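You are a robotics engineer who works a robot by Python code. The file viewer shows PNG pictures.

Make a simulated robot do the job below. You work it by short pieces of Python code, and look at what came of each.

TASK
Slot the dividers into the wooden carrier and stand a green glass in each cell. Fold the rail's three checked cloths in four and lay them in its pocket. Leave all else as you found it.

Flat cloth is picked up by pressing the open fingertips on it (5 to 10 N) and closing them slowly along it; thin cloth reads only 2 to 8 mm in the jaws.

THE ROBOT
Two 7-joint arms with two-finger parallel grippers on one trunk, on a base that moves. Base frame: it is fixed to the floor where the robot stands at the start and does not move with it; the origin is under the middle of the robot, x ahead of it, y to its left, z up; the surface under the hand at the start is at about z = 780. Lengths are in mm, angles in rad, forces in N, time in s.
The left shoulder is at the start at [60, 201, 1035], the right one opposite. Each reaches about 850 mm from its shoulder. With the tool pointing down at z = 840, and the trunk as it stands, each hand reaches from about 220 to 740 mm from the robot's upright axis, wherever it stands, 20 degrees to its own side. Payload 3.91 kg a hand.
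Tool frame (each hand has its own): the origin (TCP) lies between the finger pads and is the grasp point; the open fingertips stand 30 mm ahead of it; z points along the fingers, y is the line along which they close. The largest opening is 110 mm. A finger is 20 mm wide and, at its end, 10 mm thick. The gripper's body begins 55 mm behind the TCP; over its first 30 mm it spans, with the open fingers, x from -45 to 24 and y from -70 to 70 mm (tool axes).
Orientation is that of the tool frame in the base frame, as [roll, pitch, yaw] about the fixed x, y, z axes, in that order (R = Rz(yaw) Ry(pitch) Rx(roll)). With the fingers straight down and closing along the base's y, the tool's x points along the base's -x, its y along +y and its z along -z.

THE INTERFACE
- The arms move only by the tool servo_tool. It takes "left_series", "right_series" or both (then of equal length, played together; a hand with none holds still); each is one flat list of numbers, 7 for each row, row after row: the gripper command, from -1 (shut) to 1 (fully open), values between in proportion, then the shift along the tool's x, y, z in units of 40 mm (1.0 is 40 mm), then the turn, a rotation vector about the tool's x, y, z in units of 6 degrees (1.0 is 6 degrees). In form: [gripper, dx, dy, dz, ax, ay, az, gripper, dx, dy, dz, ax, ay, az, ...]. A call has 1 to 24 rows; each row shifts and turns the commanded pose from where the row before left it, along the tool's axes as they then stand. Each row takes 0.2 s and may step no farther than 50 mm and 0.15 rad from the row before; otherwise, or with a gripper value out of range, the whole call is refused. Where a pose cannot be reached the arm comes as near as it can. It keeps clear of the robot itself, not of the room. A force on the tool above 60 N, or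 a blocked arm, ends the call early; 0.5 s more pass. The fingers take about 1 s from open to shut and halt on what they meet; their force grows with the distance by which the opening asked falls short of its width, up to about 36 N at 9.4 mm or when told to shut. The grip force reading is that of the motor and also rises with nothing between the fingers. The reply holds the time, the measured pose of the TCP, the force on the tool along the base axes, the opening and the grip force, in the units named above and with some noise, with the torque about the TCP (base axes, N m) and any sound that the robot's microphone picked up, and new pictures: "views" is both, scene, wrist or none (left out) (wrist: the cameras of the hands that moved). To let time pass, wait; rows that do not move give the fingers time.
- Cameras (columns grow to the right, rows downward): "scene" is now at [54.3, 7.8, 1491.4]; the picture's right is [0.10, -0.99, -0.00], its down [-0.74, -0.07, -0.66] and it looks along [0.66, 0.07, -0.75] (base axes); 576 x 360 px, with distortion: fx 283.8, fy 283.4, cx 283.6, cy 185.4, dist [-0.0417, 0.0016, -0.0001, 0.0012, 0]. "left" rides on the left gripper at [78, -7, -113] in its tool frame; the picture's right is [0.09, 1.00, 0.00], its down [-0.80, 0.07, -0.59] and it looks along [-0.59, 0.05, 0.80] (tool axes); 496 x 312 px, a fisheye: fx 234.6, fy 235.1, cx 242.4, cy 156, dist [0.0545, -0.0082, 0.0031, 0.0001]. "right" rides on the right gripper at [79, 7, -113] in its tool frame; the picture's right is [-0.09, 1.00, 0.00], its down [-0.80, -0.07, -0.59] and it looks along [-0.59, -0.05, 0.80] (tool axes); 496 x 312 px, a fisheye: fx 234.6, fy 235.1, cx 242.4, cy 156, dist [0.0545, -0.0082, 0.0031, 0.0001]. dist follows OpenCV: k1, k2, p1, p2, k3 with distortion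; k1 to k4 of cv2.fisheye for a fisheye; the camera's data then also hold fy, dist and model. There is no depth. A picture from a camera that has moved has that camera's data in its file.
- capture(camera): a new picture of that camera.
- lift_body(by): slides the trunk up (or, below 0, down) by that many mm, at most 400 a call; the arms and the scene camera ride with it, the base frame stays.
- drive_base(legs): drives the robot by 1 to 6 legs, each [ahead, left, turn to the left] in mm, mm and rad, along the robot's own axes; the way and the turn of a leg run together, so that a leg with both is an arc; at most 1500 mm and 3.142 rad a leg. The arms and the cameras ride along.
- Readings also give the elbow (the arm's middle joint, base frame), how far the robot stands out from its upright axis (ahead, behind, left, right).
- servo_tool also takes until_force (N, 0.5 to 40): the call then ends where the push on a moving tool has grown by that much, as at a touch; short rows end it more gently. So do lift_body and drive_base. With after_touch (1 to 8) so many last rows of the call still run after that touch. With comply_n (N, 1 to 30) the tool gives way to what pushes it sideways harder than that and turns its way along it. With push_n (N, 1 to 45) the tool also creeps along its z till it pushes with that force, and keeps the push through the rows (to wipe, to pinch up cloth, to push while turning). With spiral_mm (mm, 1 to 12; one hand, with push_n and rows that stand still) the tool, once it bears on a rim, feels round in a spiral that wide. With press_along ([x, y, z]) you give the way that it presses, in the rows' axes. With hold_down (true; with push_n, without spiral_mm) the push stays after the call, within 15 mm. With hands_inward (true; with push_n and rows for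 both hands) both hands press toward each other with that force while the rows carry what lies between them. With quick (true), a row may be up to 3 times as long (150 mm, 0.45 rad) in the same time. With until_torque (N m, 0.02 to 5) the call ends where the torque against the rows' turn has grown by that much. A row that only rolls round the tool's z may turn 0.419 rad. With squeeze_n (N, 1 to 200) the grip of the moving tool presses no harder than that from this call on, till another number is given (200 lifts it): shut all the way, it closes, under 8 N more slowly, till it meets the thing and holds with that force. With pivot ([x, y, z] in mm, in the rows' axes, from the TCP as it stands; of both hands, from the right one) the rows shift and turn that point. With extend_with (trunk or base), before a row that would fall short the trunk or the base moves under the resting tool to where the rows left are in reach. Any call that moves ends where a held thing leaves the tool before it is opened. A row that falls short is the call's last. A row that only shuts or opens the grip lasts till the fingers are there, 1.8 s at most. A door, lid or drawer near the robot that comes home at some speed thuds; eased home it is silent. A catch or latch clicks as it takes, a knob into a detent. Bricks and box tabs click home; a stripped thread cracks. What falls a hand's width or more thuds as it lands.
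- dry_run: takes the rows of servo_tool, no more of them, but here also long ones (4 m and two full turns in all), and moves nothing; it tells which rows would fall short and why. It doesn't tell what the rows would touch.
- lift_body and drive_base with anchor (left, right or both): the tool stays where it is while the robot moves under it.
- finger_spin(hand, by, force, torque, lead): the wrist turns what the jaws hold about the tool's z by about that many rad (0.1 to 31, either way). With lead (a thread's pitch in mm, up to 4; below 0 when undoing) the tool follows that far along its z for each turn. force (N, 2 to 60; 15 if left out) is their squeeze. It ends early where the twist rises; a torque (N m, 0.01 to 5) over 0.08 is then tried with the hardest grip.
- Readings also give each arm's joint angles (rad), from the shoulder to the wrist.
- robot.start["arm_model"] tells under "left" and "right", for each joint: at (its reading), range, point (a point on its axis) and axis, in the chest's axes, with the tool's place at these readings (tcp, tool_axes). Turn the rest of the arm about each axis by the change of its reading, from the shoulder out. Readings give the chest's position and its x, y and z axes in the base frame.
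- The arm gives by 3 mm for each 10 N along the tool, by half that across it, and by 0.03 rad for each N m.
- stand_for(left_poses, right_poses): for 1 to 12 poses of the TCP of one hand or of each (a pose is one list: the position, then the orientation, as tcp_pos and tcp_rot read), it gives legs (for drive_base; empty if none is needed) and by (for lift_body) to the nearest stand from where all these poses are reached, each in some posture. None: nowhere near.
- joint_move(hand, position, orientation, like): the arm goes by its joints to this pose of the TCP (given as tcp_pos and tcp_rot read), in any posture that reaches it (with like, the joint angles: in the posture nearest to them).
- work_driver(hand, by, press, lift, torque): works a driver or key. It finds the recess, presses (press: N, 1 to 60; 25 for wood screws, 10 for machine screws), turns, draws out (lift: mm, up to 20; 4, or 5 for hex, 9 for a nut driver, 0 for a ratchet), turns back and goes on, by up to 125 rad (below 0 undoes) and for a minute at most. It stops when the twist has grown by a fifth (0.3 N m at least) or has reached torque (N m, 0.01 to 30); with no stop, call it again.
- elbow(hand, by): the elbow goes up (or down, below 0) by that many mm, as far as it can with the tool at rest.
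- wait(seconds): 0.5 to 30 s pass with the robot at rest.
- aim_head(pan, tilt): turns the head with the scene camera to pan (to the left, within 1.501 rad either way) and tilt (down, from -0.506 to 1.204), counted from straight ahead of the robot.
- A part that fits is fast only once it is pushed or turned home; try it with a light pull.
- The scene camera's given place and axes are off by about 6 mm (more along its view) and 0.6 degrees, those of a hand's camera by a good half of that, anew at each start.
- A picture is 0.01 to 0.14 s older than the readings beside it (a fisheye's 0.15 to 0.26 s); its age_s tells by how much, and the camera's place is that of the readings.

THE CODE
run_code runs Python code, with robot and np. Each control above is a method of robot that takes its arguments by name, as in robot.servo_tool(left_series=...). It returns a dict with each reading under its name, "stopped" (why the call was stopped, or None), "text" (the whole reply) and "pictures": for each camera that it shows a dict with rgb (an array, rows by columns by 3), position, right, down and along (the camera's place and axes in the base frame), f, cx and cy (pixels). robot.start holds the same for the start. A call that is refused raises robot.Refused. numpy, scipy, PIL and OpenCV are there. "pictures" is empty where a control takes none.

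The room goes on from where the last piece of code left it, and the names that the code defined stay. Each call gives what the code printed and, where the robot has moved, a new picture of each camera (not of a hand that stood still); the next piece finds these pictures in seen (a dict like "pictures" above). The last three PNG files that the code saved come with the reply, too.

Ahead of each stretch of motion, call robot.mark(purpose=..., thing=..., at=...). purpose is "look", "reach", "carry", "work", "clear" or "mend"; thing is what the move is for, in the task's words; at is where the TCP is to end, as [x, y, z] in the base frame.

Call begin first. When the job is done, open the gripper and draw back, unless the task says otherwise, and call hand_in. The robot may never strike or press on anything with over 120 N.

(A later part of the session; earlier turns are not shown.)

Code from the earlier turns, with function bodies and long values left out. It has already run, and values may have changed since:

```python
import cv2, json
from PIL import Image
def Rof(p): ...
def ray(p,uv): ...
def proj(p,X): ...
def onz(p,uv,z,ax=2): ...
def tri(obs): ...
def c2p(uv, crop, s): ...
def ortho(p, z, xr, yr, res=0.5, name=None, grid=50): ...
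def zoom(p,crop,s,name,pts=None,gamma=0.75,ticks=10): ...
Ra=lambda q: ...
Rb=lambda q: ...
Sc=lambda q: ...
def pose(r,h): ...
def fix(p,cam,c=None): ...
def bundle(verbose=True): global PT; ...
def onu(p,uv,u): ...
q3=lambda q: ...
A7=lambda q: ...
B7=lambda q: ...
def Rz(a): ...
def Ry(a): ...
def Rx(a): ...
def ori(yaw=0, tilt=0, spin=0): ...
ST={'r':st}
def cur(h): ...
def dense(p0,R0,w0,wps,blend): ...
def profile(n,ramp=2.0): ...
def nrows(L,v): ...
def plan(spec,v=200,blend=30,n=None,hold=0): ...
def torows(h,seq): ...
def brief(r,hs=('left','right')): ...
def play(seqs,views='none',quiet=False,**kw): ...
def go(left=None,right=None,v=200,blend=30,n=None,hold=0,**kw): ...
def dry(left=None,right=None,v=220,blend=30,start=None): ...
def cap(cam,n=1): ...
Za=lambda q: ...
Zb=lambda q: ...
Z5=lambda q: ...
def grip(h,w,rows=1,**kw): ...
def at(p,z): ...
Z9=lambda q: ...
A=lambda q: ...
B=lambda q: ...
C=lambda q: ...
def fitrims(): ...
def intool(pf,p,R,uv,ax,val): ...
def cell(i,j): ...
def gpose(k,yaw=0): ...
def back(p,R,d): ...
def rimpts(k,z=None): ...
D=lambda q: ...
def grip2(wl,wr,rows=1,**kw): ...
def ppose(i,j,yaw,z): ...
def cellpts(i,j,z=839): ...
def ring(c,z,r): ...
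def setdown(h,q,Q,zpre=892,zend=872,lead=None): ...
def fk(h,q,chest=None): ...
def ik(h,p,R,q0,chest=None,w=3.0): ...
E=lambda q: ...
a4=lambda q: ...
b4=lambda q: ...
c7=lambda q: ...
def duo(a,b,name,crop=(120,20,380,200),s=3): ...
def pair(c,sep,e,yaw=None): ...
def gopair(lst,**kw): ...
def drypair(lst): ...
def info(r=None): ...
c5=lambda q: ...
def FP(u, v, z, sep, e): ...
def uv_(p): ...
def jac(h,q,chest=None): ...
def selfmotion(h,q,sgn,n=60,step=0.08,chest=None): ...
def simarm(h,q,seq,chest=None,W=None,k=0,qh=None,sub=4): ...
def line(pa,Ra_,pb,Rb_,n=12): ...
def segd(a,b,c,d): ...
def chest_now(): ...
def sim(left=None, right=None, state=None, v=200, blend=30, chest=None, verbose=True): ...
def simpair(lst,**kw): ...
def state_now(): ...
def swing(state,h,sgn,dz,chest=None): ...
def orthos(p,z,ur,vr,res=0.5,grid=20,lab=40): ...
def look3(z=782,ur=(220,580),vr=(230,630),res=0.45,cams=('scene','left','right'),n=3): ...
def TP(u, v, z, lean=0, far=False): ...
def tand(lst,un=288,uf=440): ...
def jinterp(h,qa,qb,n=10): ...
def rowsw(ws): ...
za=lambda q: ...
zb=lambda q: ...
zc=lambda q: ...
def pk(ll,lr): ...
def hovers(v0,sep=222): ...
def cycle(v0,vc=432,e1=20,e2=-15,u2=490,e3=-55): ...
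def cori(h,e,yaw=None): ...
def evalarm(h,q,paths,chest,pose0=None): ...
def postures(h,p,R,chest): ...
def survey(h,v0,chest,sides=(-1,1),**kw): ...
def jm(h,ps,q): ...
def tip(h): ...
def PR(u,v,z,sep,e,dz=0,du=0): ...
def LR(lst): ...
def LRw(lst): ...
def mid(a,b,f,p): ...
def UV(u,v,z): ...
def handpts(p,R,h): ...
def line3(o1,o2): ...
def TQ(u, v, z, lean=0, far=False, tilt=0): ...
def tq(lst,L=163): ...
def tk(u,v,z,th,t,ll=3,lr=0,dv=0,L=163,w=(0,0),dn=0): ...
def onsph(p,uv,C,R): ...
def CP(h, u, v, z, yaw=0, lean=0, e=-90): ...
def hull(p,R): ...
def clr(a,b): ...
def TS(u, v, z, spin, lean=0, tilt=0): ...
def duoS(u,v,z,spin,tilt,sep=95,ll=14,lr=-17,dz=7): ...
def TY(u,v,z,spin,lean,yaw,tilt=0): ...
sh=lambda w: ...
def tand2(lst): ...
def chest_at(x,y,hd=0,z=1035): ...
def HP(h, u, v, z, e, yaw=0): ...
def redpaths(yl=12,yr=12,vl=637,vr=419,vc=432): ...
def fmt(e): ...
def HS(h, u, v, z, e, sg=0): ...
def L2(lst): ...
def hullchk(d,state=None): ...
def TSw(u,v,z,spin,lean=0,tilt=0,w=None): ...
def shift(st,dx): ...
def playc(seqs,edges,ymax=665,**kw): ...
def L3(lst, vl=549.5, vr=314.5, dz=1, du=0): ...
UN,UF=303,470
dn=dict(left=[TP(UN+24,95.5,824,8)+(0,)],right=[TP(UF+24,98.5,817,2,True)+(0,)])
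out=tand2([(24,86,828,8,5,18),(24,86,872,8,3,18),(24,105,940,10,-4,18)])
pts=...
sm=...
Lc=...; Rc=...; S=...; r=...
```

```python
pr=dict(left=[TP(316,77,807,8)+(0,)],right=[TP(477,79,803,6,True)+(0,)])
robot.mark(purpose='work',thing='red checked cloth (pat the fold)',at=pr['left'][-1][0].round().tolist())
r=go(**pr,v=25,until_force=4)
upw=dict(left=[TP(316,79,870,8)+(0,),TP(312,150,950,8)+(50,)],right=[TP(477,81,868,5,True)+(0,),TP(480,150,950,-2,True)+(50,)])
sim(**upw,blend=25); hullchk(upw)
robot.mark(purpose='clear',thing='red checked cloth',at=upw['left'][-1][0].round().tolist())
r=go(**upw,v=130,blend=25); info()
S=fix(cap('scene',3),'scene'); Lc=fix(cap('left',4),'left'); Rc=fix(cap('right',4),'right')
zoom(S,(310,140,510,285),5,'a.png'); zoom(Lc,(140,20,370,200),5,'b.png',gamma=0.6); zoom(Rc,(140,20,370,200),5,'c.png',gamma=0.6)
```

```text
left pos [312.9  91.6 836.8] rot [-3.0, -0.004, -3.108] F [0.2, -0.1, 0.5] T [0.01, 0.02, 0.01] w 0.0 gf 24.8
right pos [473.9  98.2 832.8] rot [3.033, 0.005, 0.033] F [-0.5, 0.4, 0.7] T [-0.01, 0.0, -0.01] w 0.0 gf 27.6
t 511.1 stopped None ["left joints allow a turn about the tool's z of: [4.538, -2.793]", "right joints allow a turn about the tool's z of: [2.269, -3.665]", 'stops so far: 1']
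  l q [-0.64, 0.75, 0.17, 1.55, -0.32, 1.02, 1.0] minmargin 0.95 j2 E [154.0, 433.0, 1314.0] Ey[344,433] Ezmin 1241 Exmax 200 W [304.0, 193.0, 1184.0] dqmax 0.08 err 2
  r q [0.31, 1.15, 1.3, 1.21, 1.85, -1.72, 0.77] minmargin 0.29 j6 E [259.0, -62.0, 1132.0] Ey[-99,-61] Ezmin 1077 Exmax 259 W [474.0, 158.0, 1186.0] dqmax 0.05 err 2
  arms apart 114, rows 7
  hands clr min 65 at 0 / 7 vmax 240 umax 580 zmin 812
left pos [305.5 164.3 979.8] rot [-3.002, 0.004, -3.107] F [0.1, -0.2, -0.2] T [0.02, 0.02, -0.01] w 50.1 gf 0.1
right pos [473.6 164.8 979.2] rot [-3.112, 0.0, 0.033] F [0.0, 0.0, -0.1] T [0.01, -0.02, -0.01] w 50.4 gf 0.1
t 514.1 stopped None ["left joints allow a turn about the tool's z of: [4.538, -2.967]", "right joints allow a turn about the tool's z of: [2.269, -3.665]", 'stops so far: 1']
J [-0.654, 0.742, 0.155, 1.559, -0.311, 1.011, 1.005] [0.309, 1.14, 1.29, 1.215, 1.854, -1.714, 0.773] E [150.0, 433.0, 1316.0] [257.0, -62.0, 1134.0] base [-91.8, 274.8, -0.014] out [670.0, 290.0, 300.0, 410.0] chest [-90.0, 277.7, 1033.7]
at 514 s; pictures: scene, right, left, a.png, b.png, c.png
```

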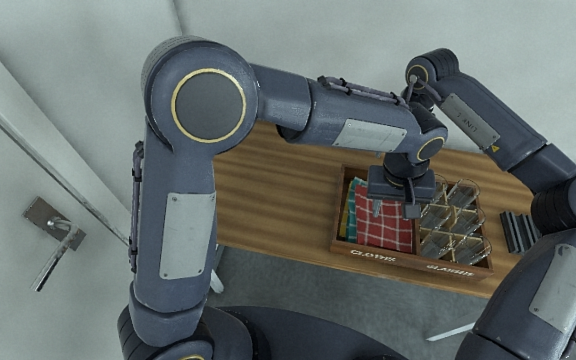

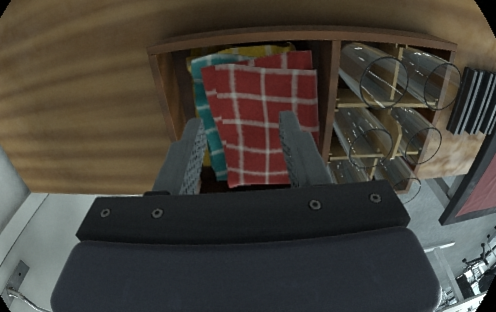

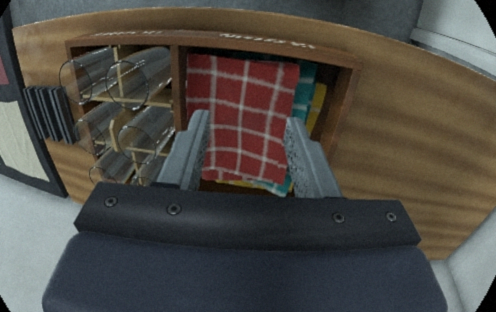

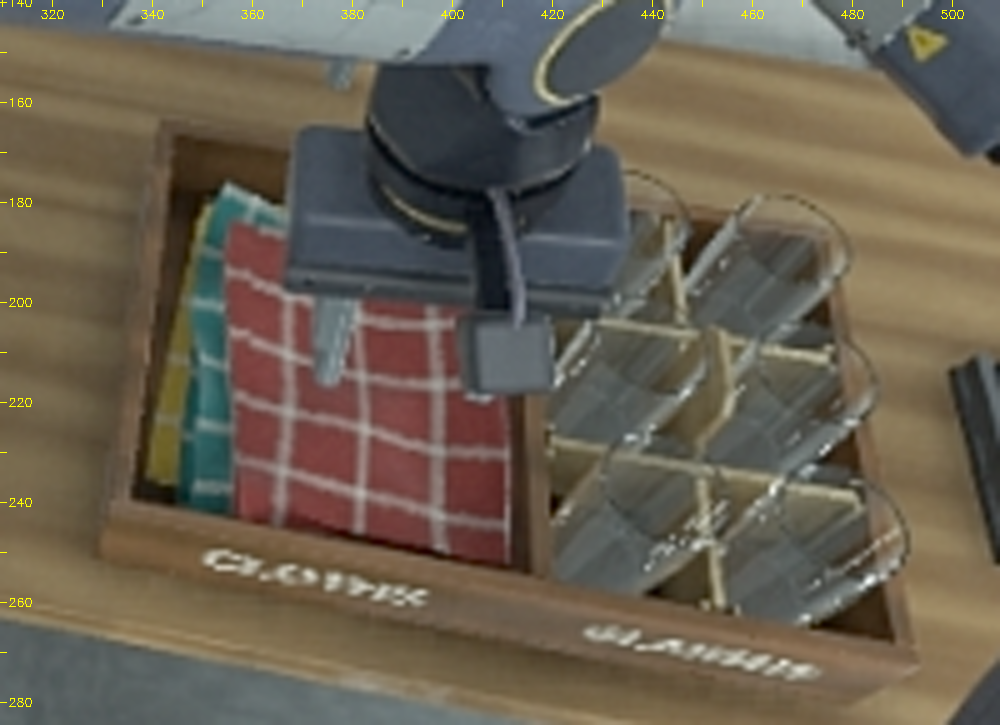

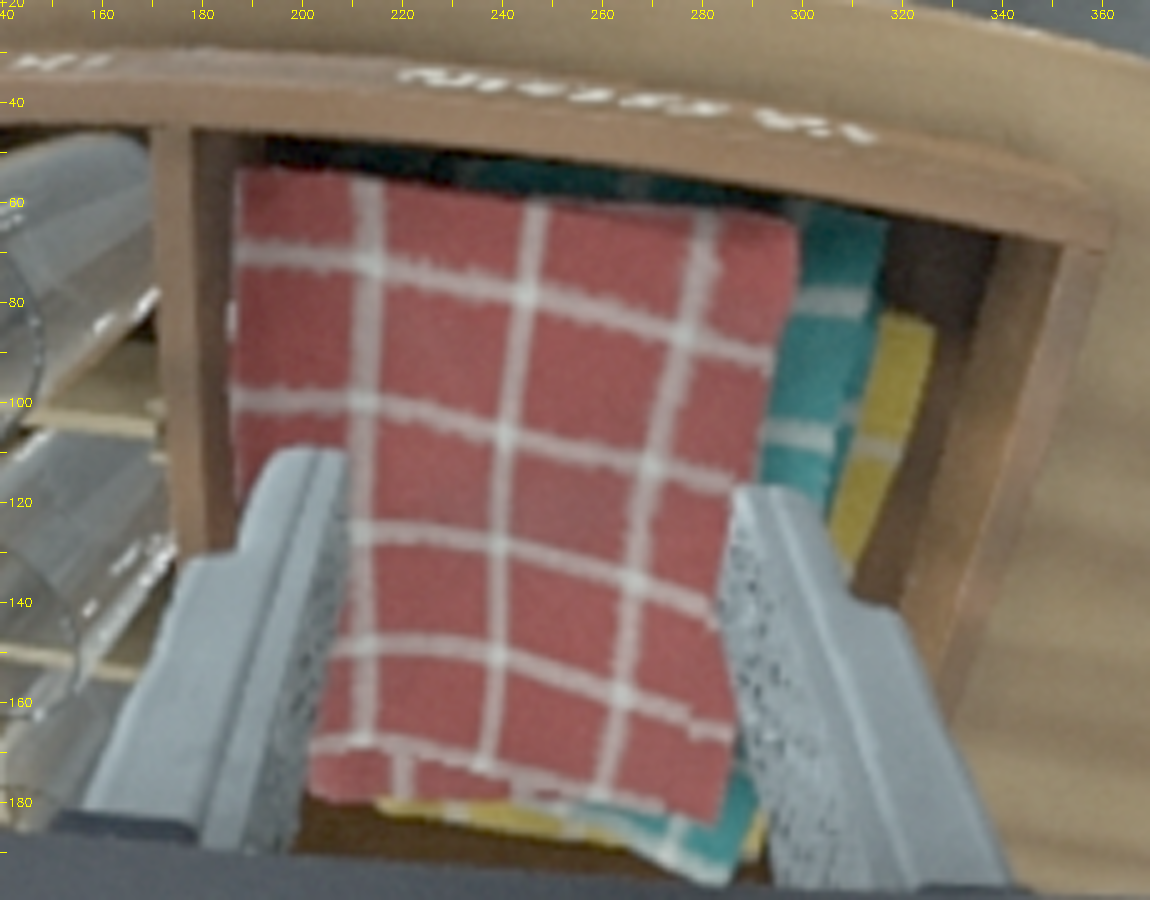

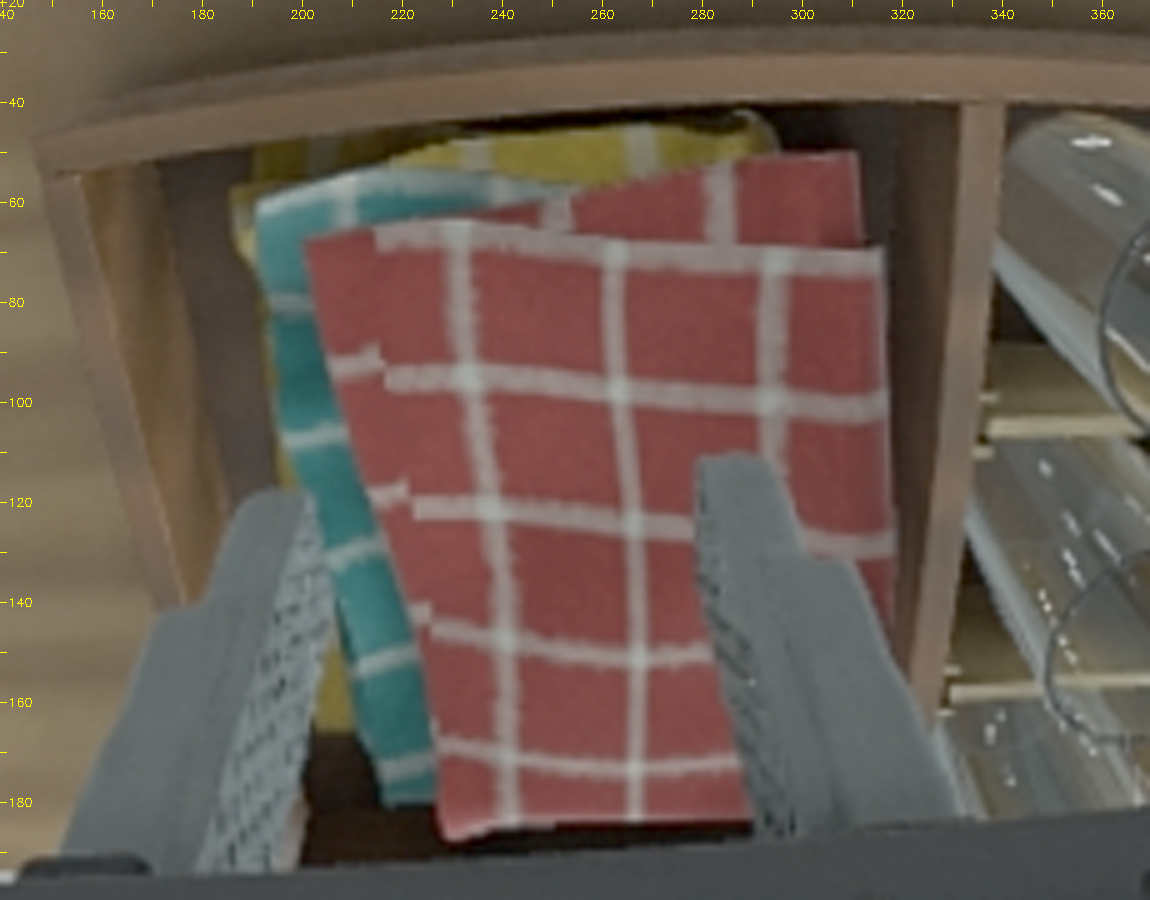

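```python
pts={'s3x5':[(S,(397,241.5)),(Lc,(213.8,73))],'s1x5':[(S,(366,235)),(Lc,(276.5,86.5))],'s2x3':[(S,(381.8,215)),(Lc,(239.3,128.5))],'s3x1':[(Lc,(212.5,167.5)),(Rc,(294.3,71.5))],'s1x1':[(Lc,(260.3,178.5)),(Rc,(231.3,66.5))],'foldfar':[(Lc,(201.5,168.5)),(Rc,(315.8,72))]}
for k,o in pts.items():
    X_,e=tri(o); print(k,uv_(X_).round(1),e)
back=dict(left=[TP(275,400,1020,4)+(110,)],right=[TP(430,-40,1060,-6,True)+(110,)])
sim(**back); hullchk(back); r=dry(**back)
if 'every row' in r['text']:
    robot.mark(purpose='clear',thing='wooden carrier (job done, hands clear)',at=back['left'][-1][0].round().tolist())
    r=go(**back,v=200); info()
    r=robot.aim_head(pan=-0.35,tilt=0.9); ST['r']=r
    S=fix(cap('scene',4),'scene'); zoom(S,(0,0,576,360),2,'a.png',ticks=20)
```

```text
s3x5 [318.   92.4 821. ] [0.11, 0.21]
s1x5 [326.8 168.  811.7] [0.65, 1.33]
s2x3 [396.1 127.6 808.8] [0.24, 0.46]
s3x1 [474.1  90.3 810. ] [0.14, 0.18]
s1x1 [484.3 167.5 805.7] [0.56, 0.74]
foldfar [475.1  69.4 816.6] [2.86, 3.78]
  l q [-0.33, 0.11, 0.07, 1.94, -0.29, 1.21, 0.57] minmargin 0.71 j4 E [8.0, 582.0, 1354.0] Ey[442,581] Ezmin 1320 Exmax 146 W [259.0, 426.0, 1255.0] dqmax 0.09 err 2
  r q [0.71, 0.87, 1.51, 1.14, 2.01, -1.91, 0.39] minmargin 0.10 j6 E [162.0, -158.0, 1180.0] Ey[-158,-70] Ezmin 1137 Exmax 253 W [430.0, -49.0, 1295.0] dqmax 0.07 err 2
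  arms apart 160, rows 9
  hands clr min 74 at 0 / 9 vmax 480 umax 576 zmin 949
every row is in reach
left pos [ 261.   412.3 1050.6] rot [-3.068, -0.002, -3.107] F [0.2, -0.2, -0.1] T [0.01, 0.01, 0.0] w 110.0 gf 0.1
right pos [ 431.3  -29.1 1088.8] rot [-3.03, -0.002, 0.035] F [-0.4, 0.0, -0.2] T [0.0, -0.05, -0.02] w 110.0 gf 0.0
t 516.3 stopped None ["left joints allow a turn about the tool's z of: [3.665, -2.443]", "right joints allow a turn about the tool's z of: [2.793, -3.316]", 'stops so far: 1']
J [-0.305, 0.113, 0.101, 1.937, -0.284, 1.215, 0.565] [0.693, 0.771, 1.326, 1.143, 2.164, -1.806, 0.325] E [6.0, 583.0, 1353.0] [145.0, -149.0, 1210.0] base [-91.8, 274.8, -0.014] out [630.0, 290.0, 380.0, 500.0] chest [-90.7, 277.9, 1033.4]
at 518 s; pictures: scene, right, left, a.png
```

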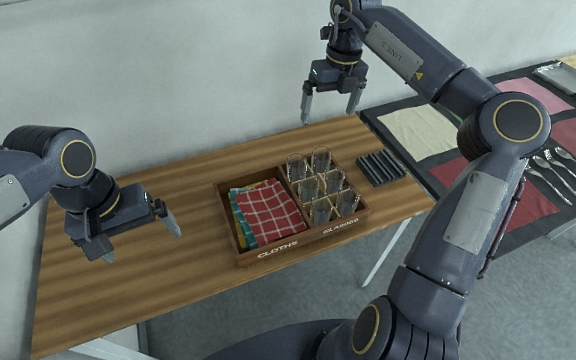

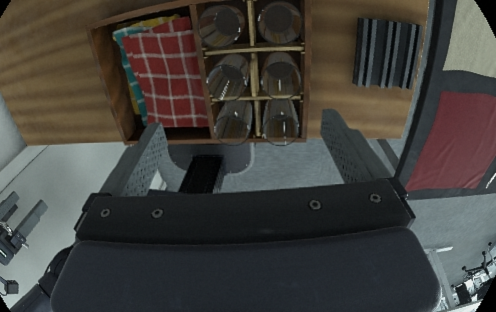

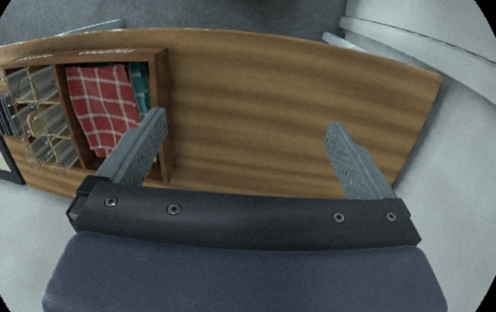

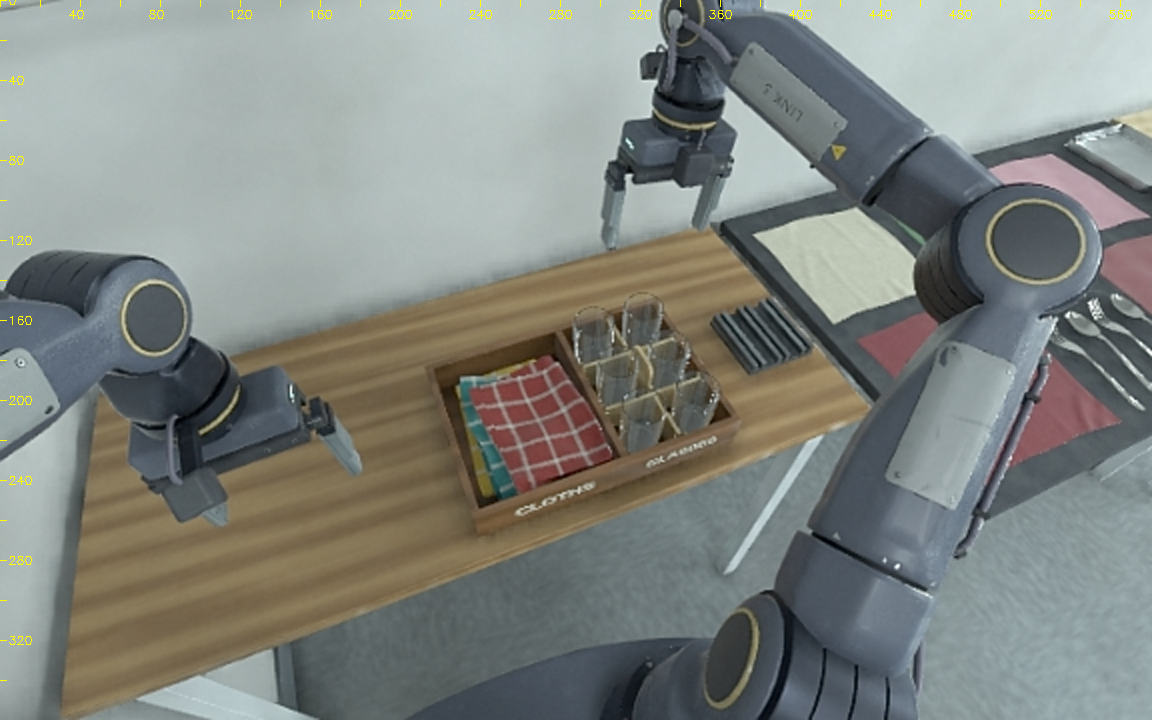

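```python
p0=robot.start['pictures']['scene']; zoom(p0,(0,0,576,360),2,'a.png',ticks=0,gamma=0.9)
Rc=fix(cap('right',5),'right'); zoom(Rc,(80,0,330,160),4,'b.png',gamma=0.7,ticks=0)
S=fix(cap('scene',6),'scene'); zoom(S,(200,130,420,280),5,'c.png',gamma=0.85,ticks=0)
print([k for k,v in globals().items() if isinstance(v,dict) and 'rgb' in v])
```

```text
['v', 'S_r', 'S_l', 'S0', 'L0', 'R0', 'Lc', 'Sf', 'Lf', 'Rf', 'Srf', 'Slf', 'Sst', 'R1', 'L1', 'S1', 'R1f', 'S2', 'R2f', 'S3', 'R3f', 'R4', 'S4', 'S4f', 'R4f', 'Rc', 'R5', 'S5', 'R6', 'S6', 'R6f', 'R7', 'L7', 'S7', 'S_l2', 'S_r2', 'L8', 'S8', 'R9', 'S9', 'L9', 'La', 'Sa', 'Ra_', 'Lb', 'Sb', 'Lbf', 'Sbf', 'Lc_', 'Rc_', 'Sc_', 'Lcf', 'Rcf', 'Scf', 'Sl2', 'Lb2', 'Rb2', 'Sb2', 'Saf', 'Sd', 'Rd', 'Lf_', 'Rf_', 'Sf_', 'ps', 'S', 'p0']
at 518 s; pictures: a.png, b.png, c.png
```

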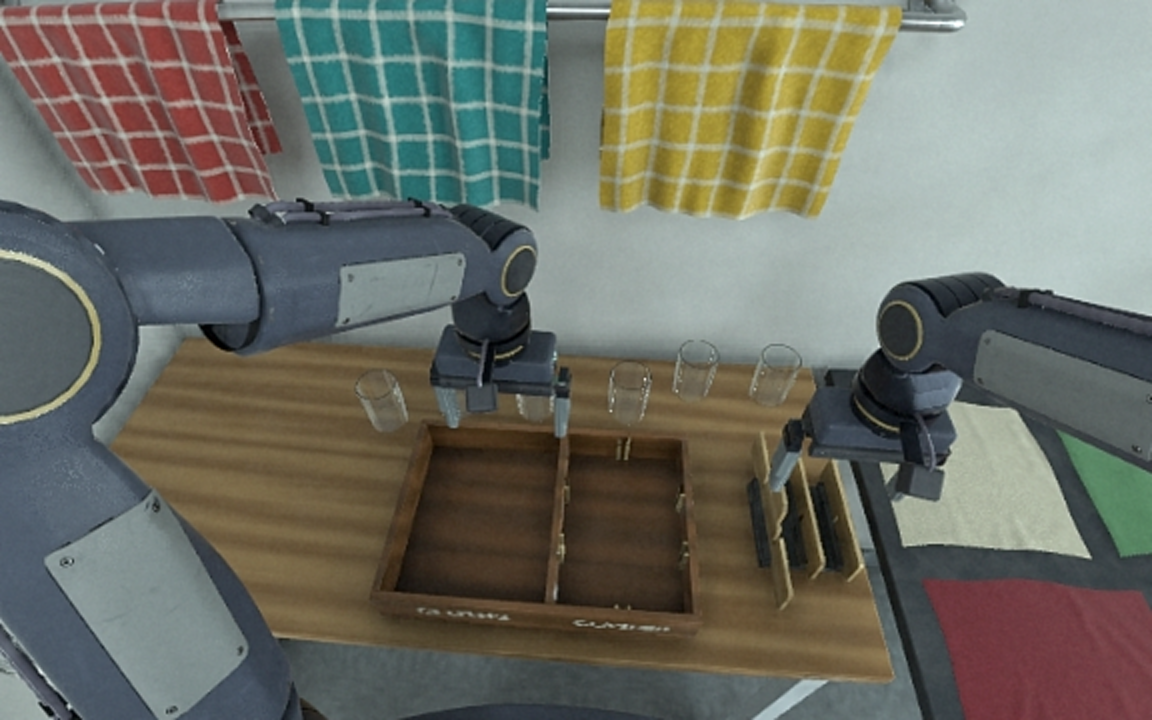

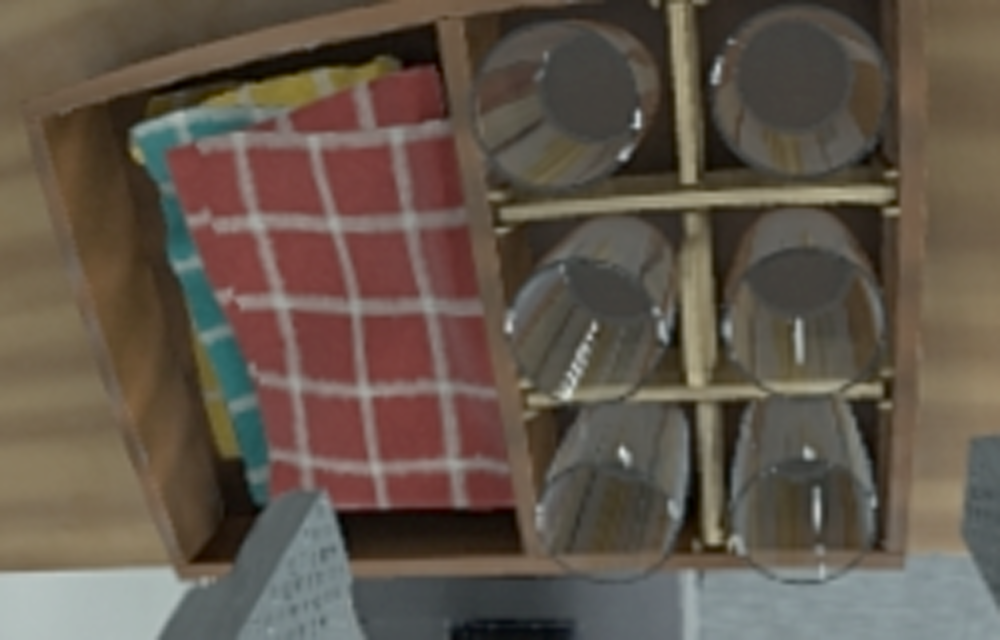

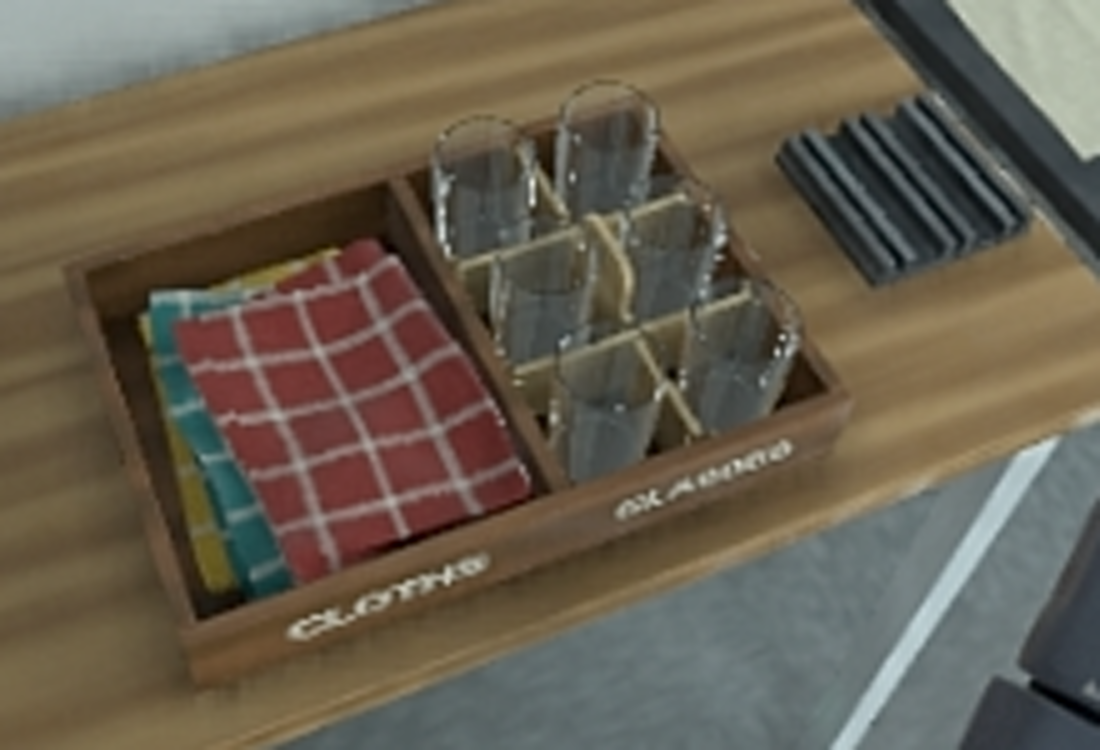

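```python
ims=[globals()[k]['rgb'] for k in ('S_r','S_l','S_r2','S_l2')]
Image.fromarray(cv2.resize(np.vstack([np.hstack(ims[:2]),np.hstack(ims[2:])]),None,fx=1.5,fy=1.5,interpolation=cv2.INTER_CUBIC)).save('a.png')
zoom(ims[0],(0,0,576,360),2,'b.png',ticks=0,gamma=0.9); zoom(ims[2],(0,0,576,360),2,'c.png',ticks=0,gamma=0.9)
```

```text
Traceback (most recent call last):
  File "code225", line 3, in <module>
    zoom(ims[0],(0,0,576,360),2,'b.png',ticks=0,gamma=0.9); zoom(ims[2],(0,0,576,360),2,'c.png',ticks=0,gamma=0.9)
    ~~~~^^^^^^^^^^^^^^^^^^^^^^^^^^^^^^^^^^^^^^^^^^^^^^^^^^
  File "code6", line 3, in zoom
    im=p['rgb'][crop[1]:crop[3],crop[0]:crop[2]]
       ~^^^^^^^
IndexError: only integers, slices (`:`), ellipsis (`...`), numpy.newaxis (`None`) and integer or boolean arrays are valid indices
at 518 s; pictures: a.png
```

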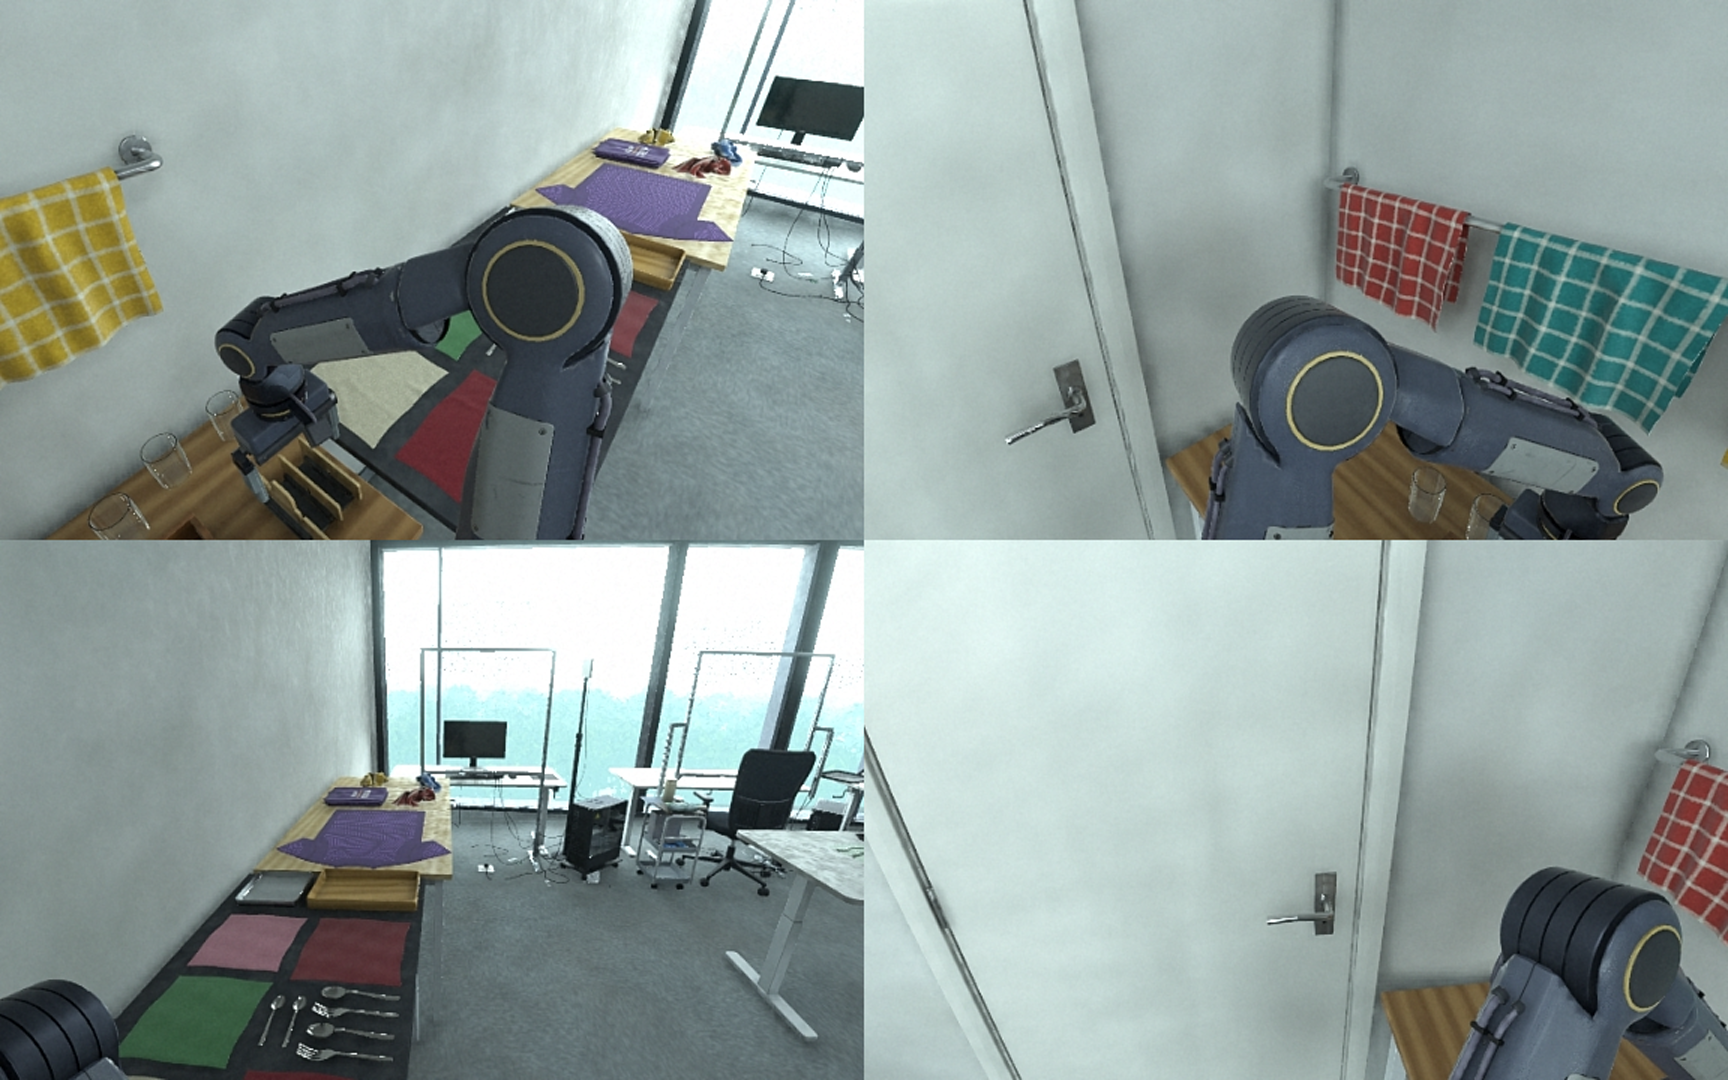

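```python
p0f=fix(p0,'scene')
for nm,a,b,z in (('carrier FL',(186.5,296),(238,256.6),841),('carrier FR',(350,306.5),(369.6,208.6),841),('carrier BL',(212,211.5),(213.2,183.4),841),('rack FL',(378.5,284),(375,186.5),782)):
    print(nm,uv_(onz(p0f,a,z)).round(),uv_(onz(S,b,z)).round())
brief(ST['r'])
```

```text
carrier FL [280. 251. 841.] [278. 249. 841.]
carrier FR [ 283. -118.  841.] [ 276. -119.  841.]
carrier BL [520. 248. 841.] [523. 251. 841.]
rack FL [ 364. -207.  782.] [ 368. -215.  782.]
left pos [ 261.1  411.8 1050.5] rot [-3.07, -0.002, -3.107] F [0.2, -0.1, 0.0] T [0.01, 0.02, -0.01] w 110.0 gf 0.1
right pos [ 431.3  -28.8 1088.7] rot [-3.032, -0.002, 0.035] F [-0.2, 0.1, -0.1] T [-0.01, -0.04, -0.02] w 110.0 gf 0.0
t 517.7 stopped None ['stops so far: 1']
at 518 s; pictures: none, as the robot has not moved
```

Request:
hand_in()

```text
Handed in.
```

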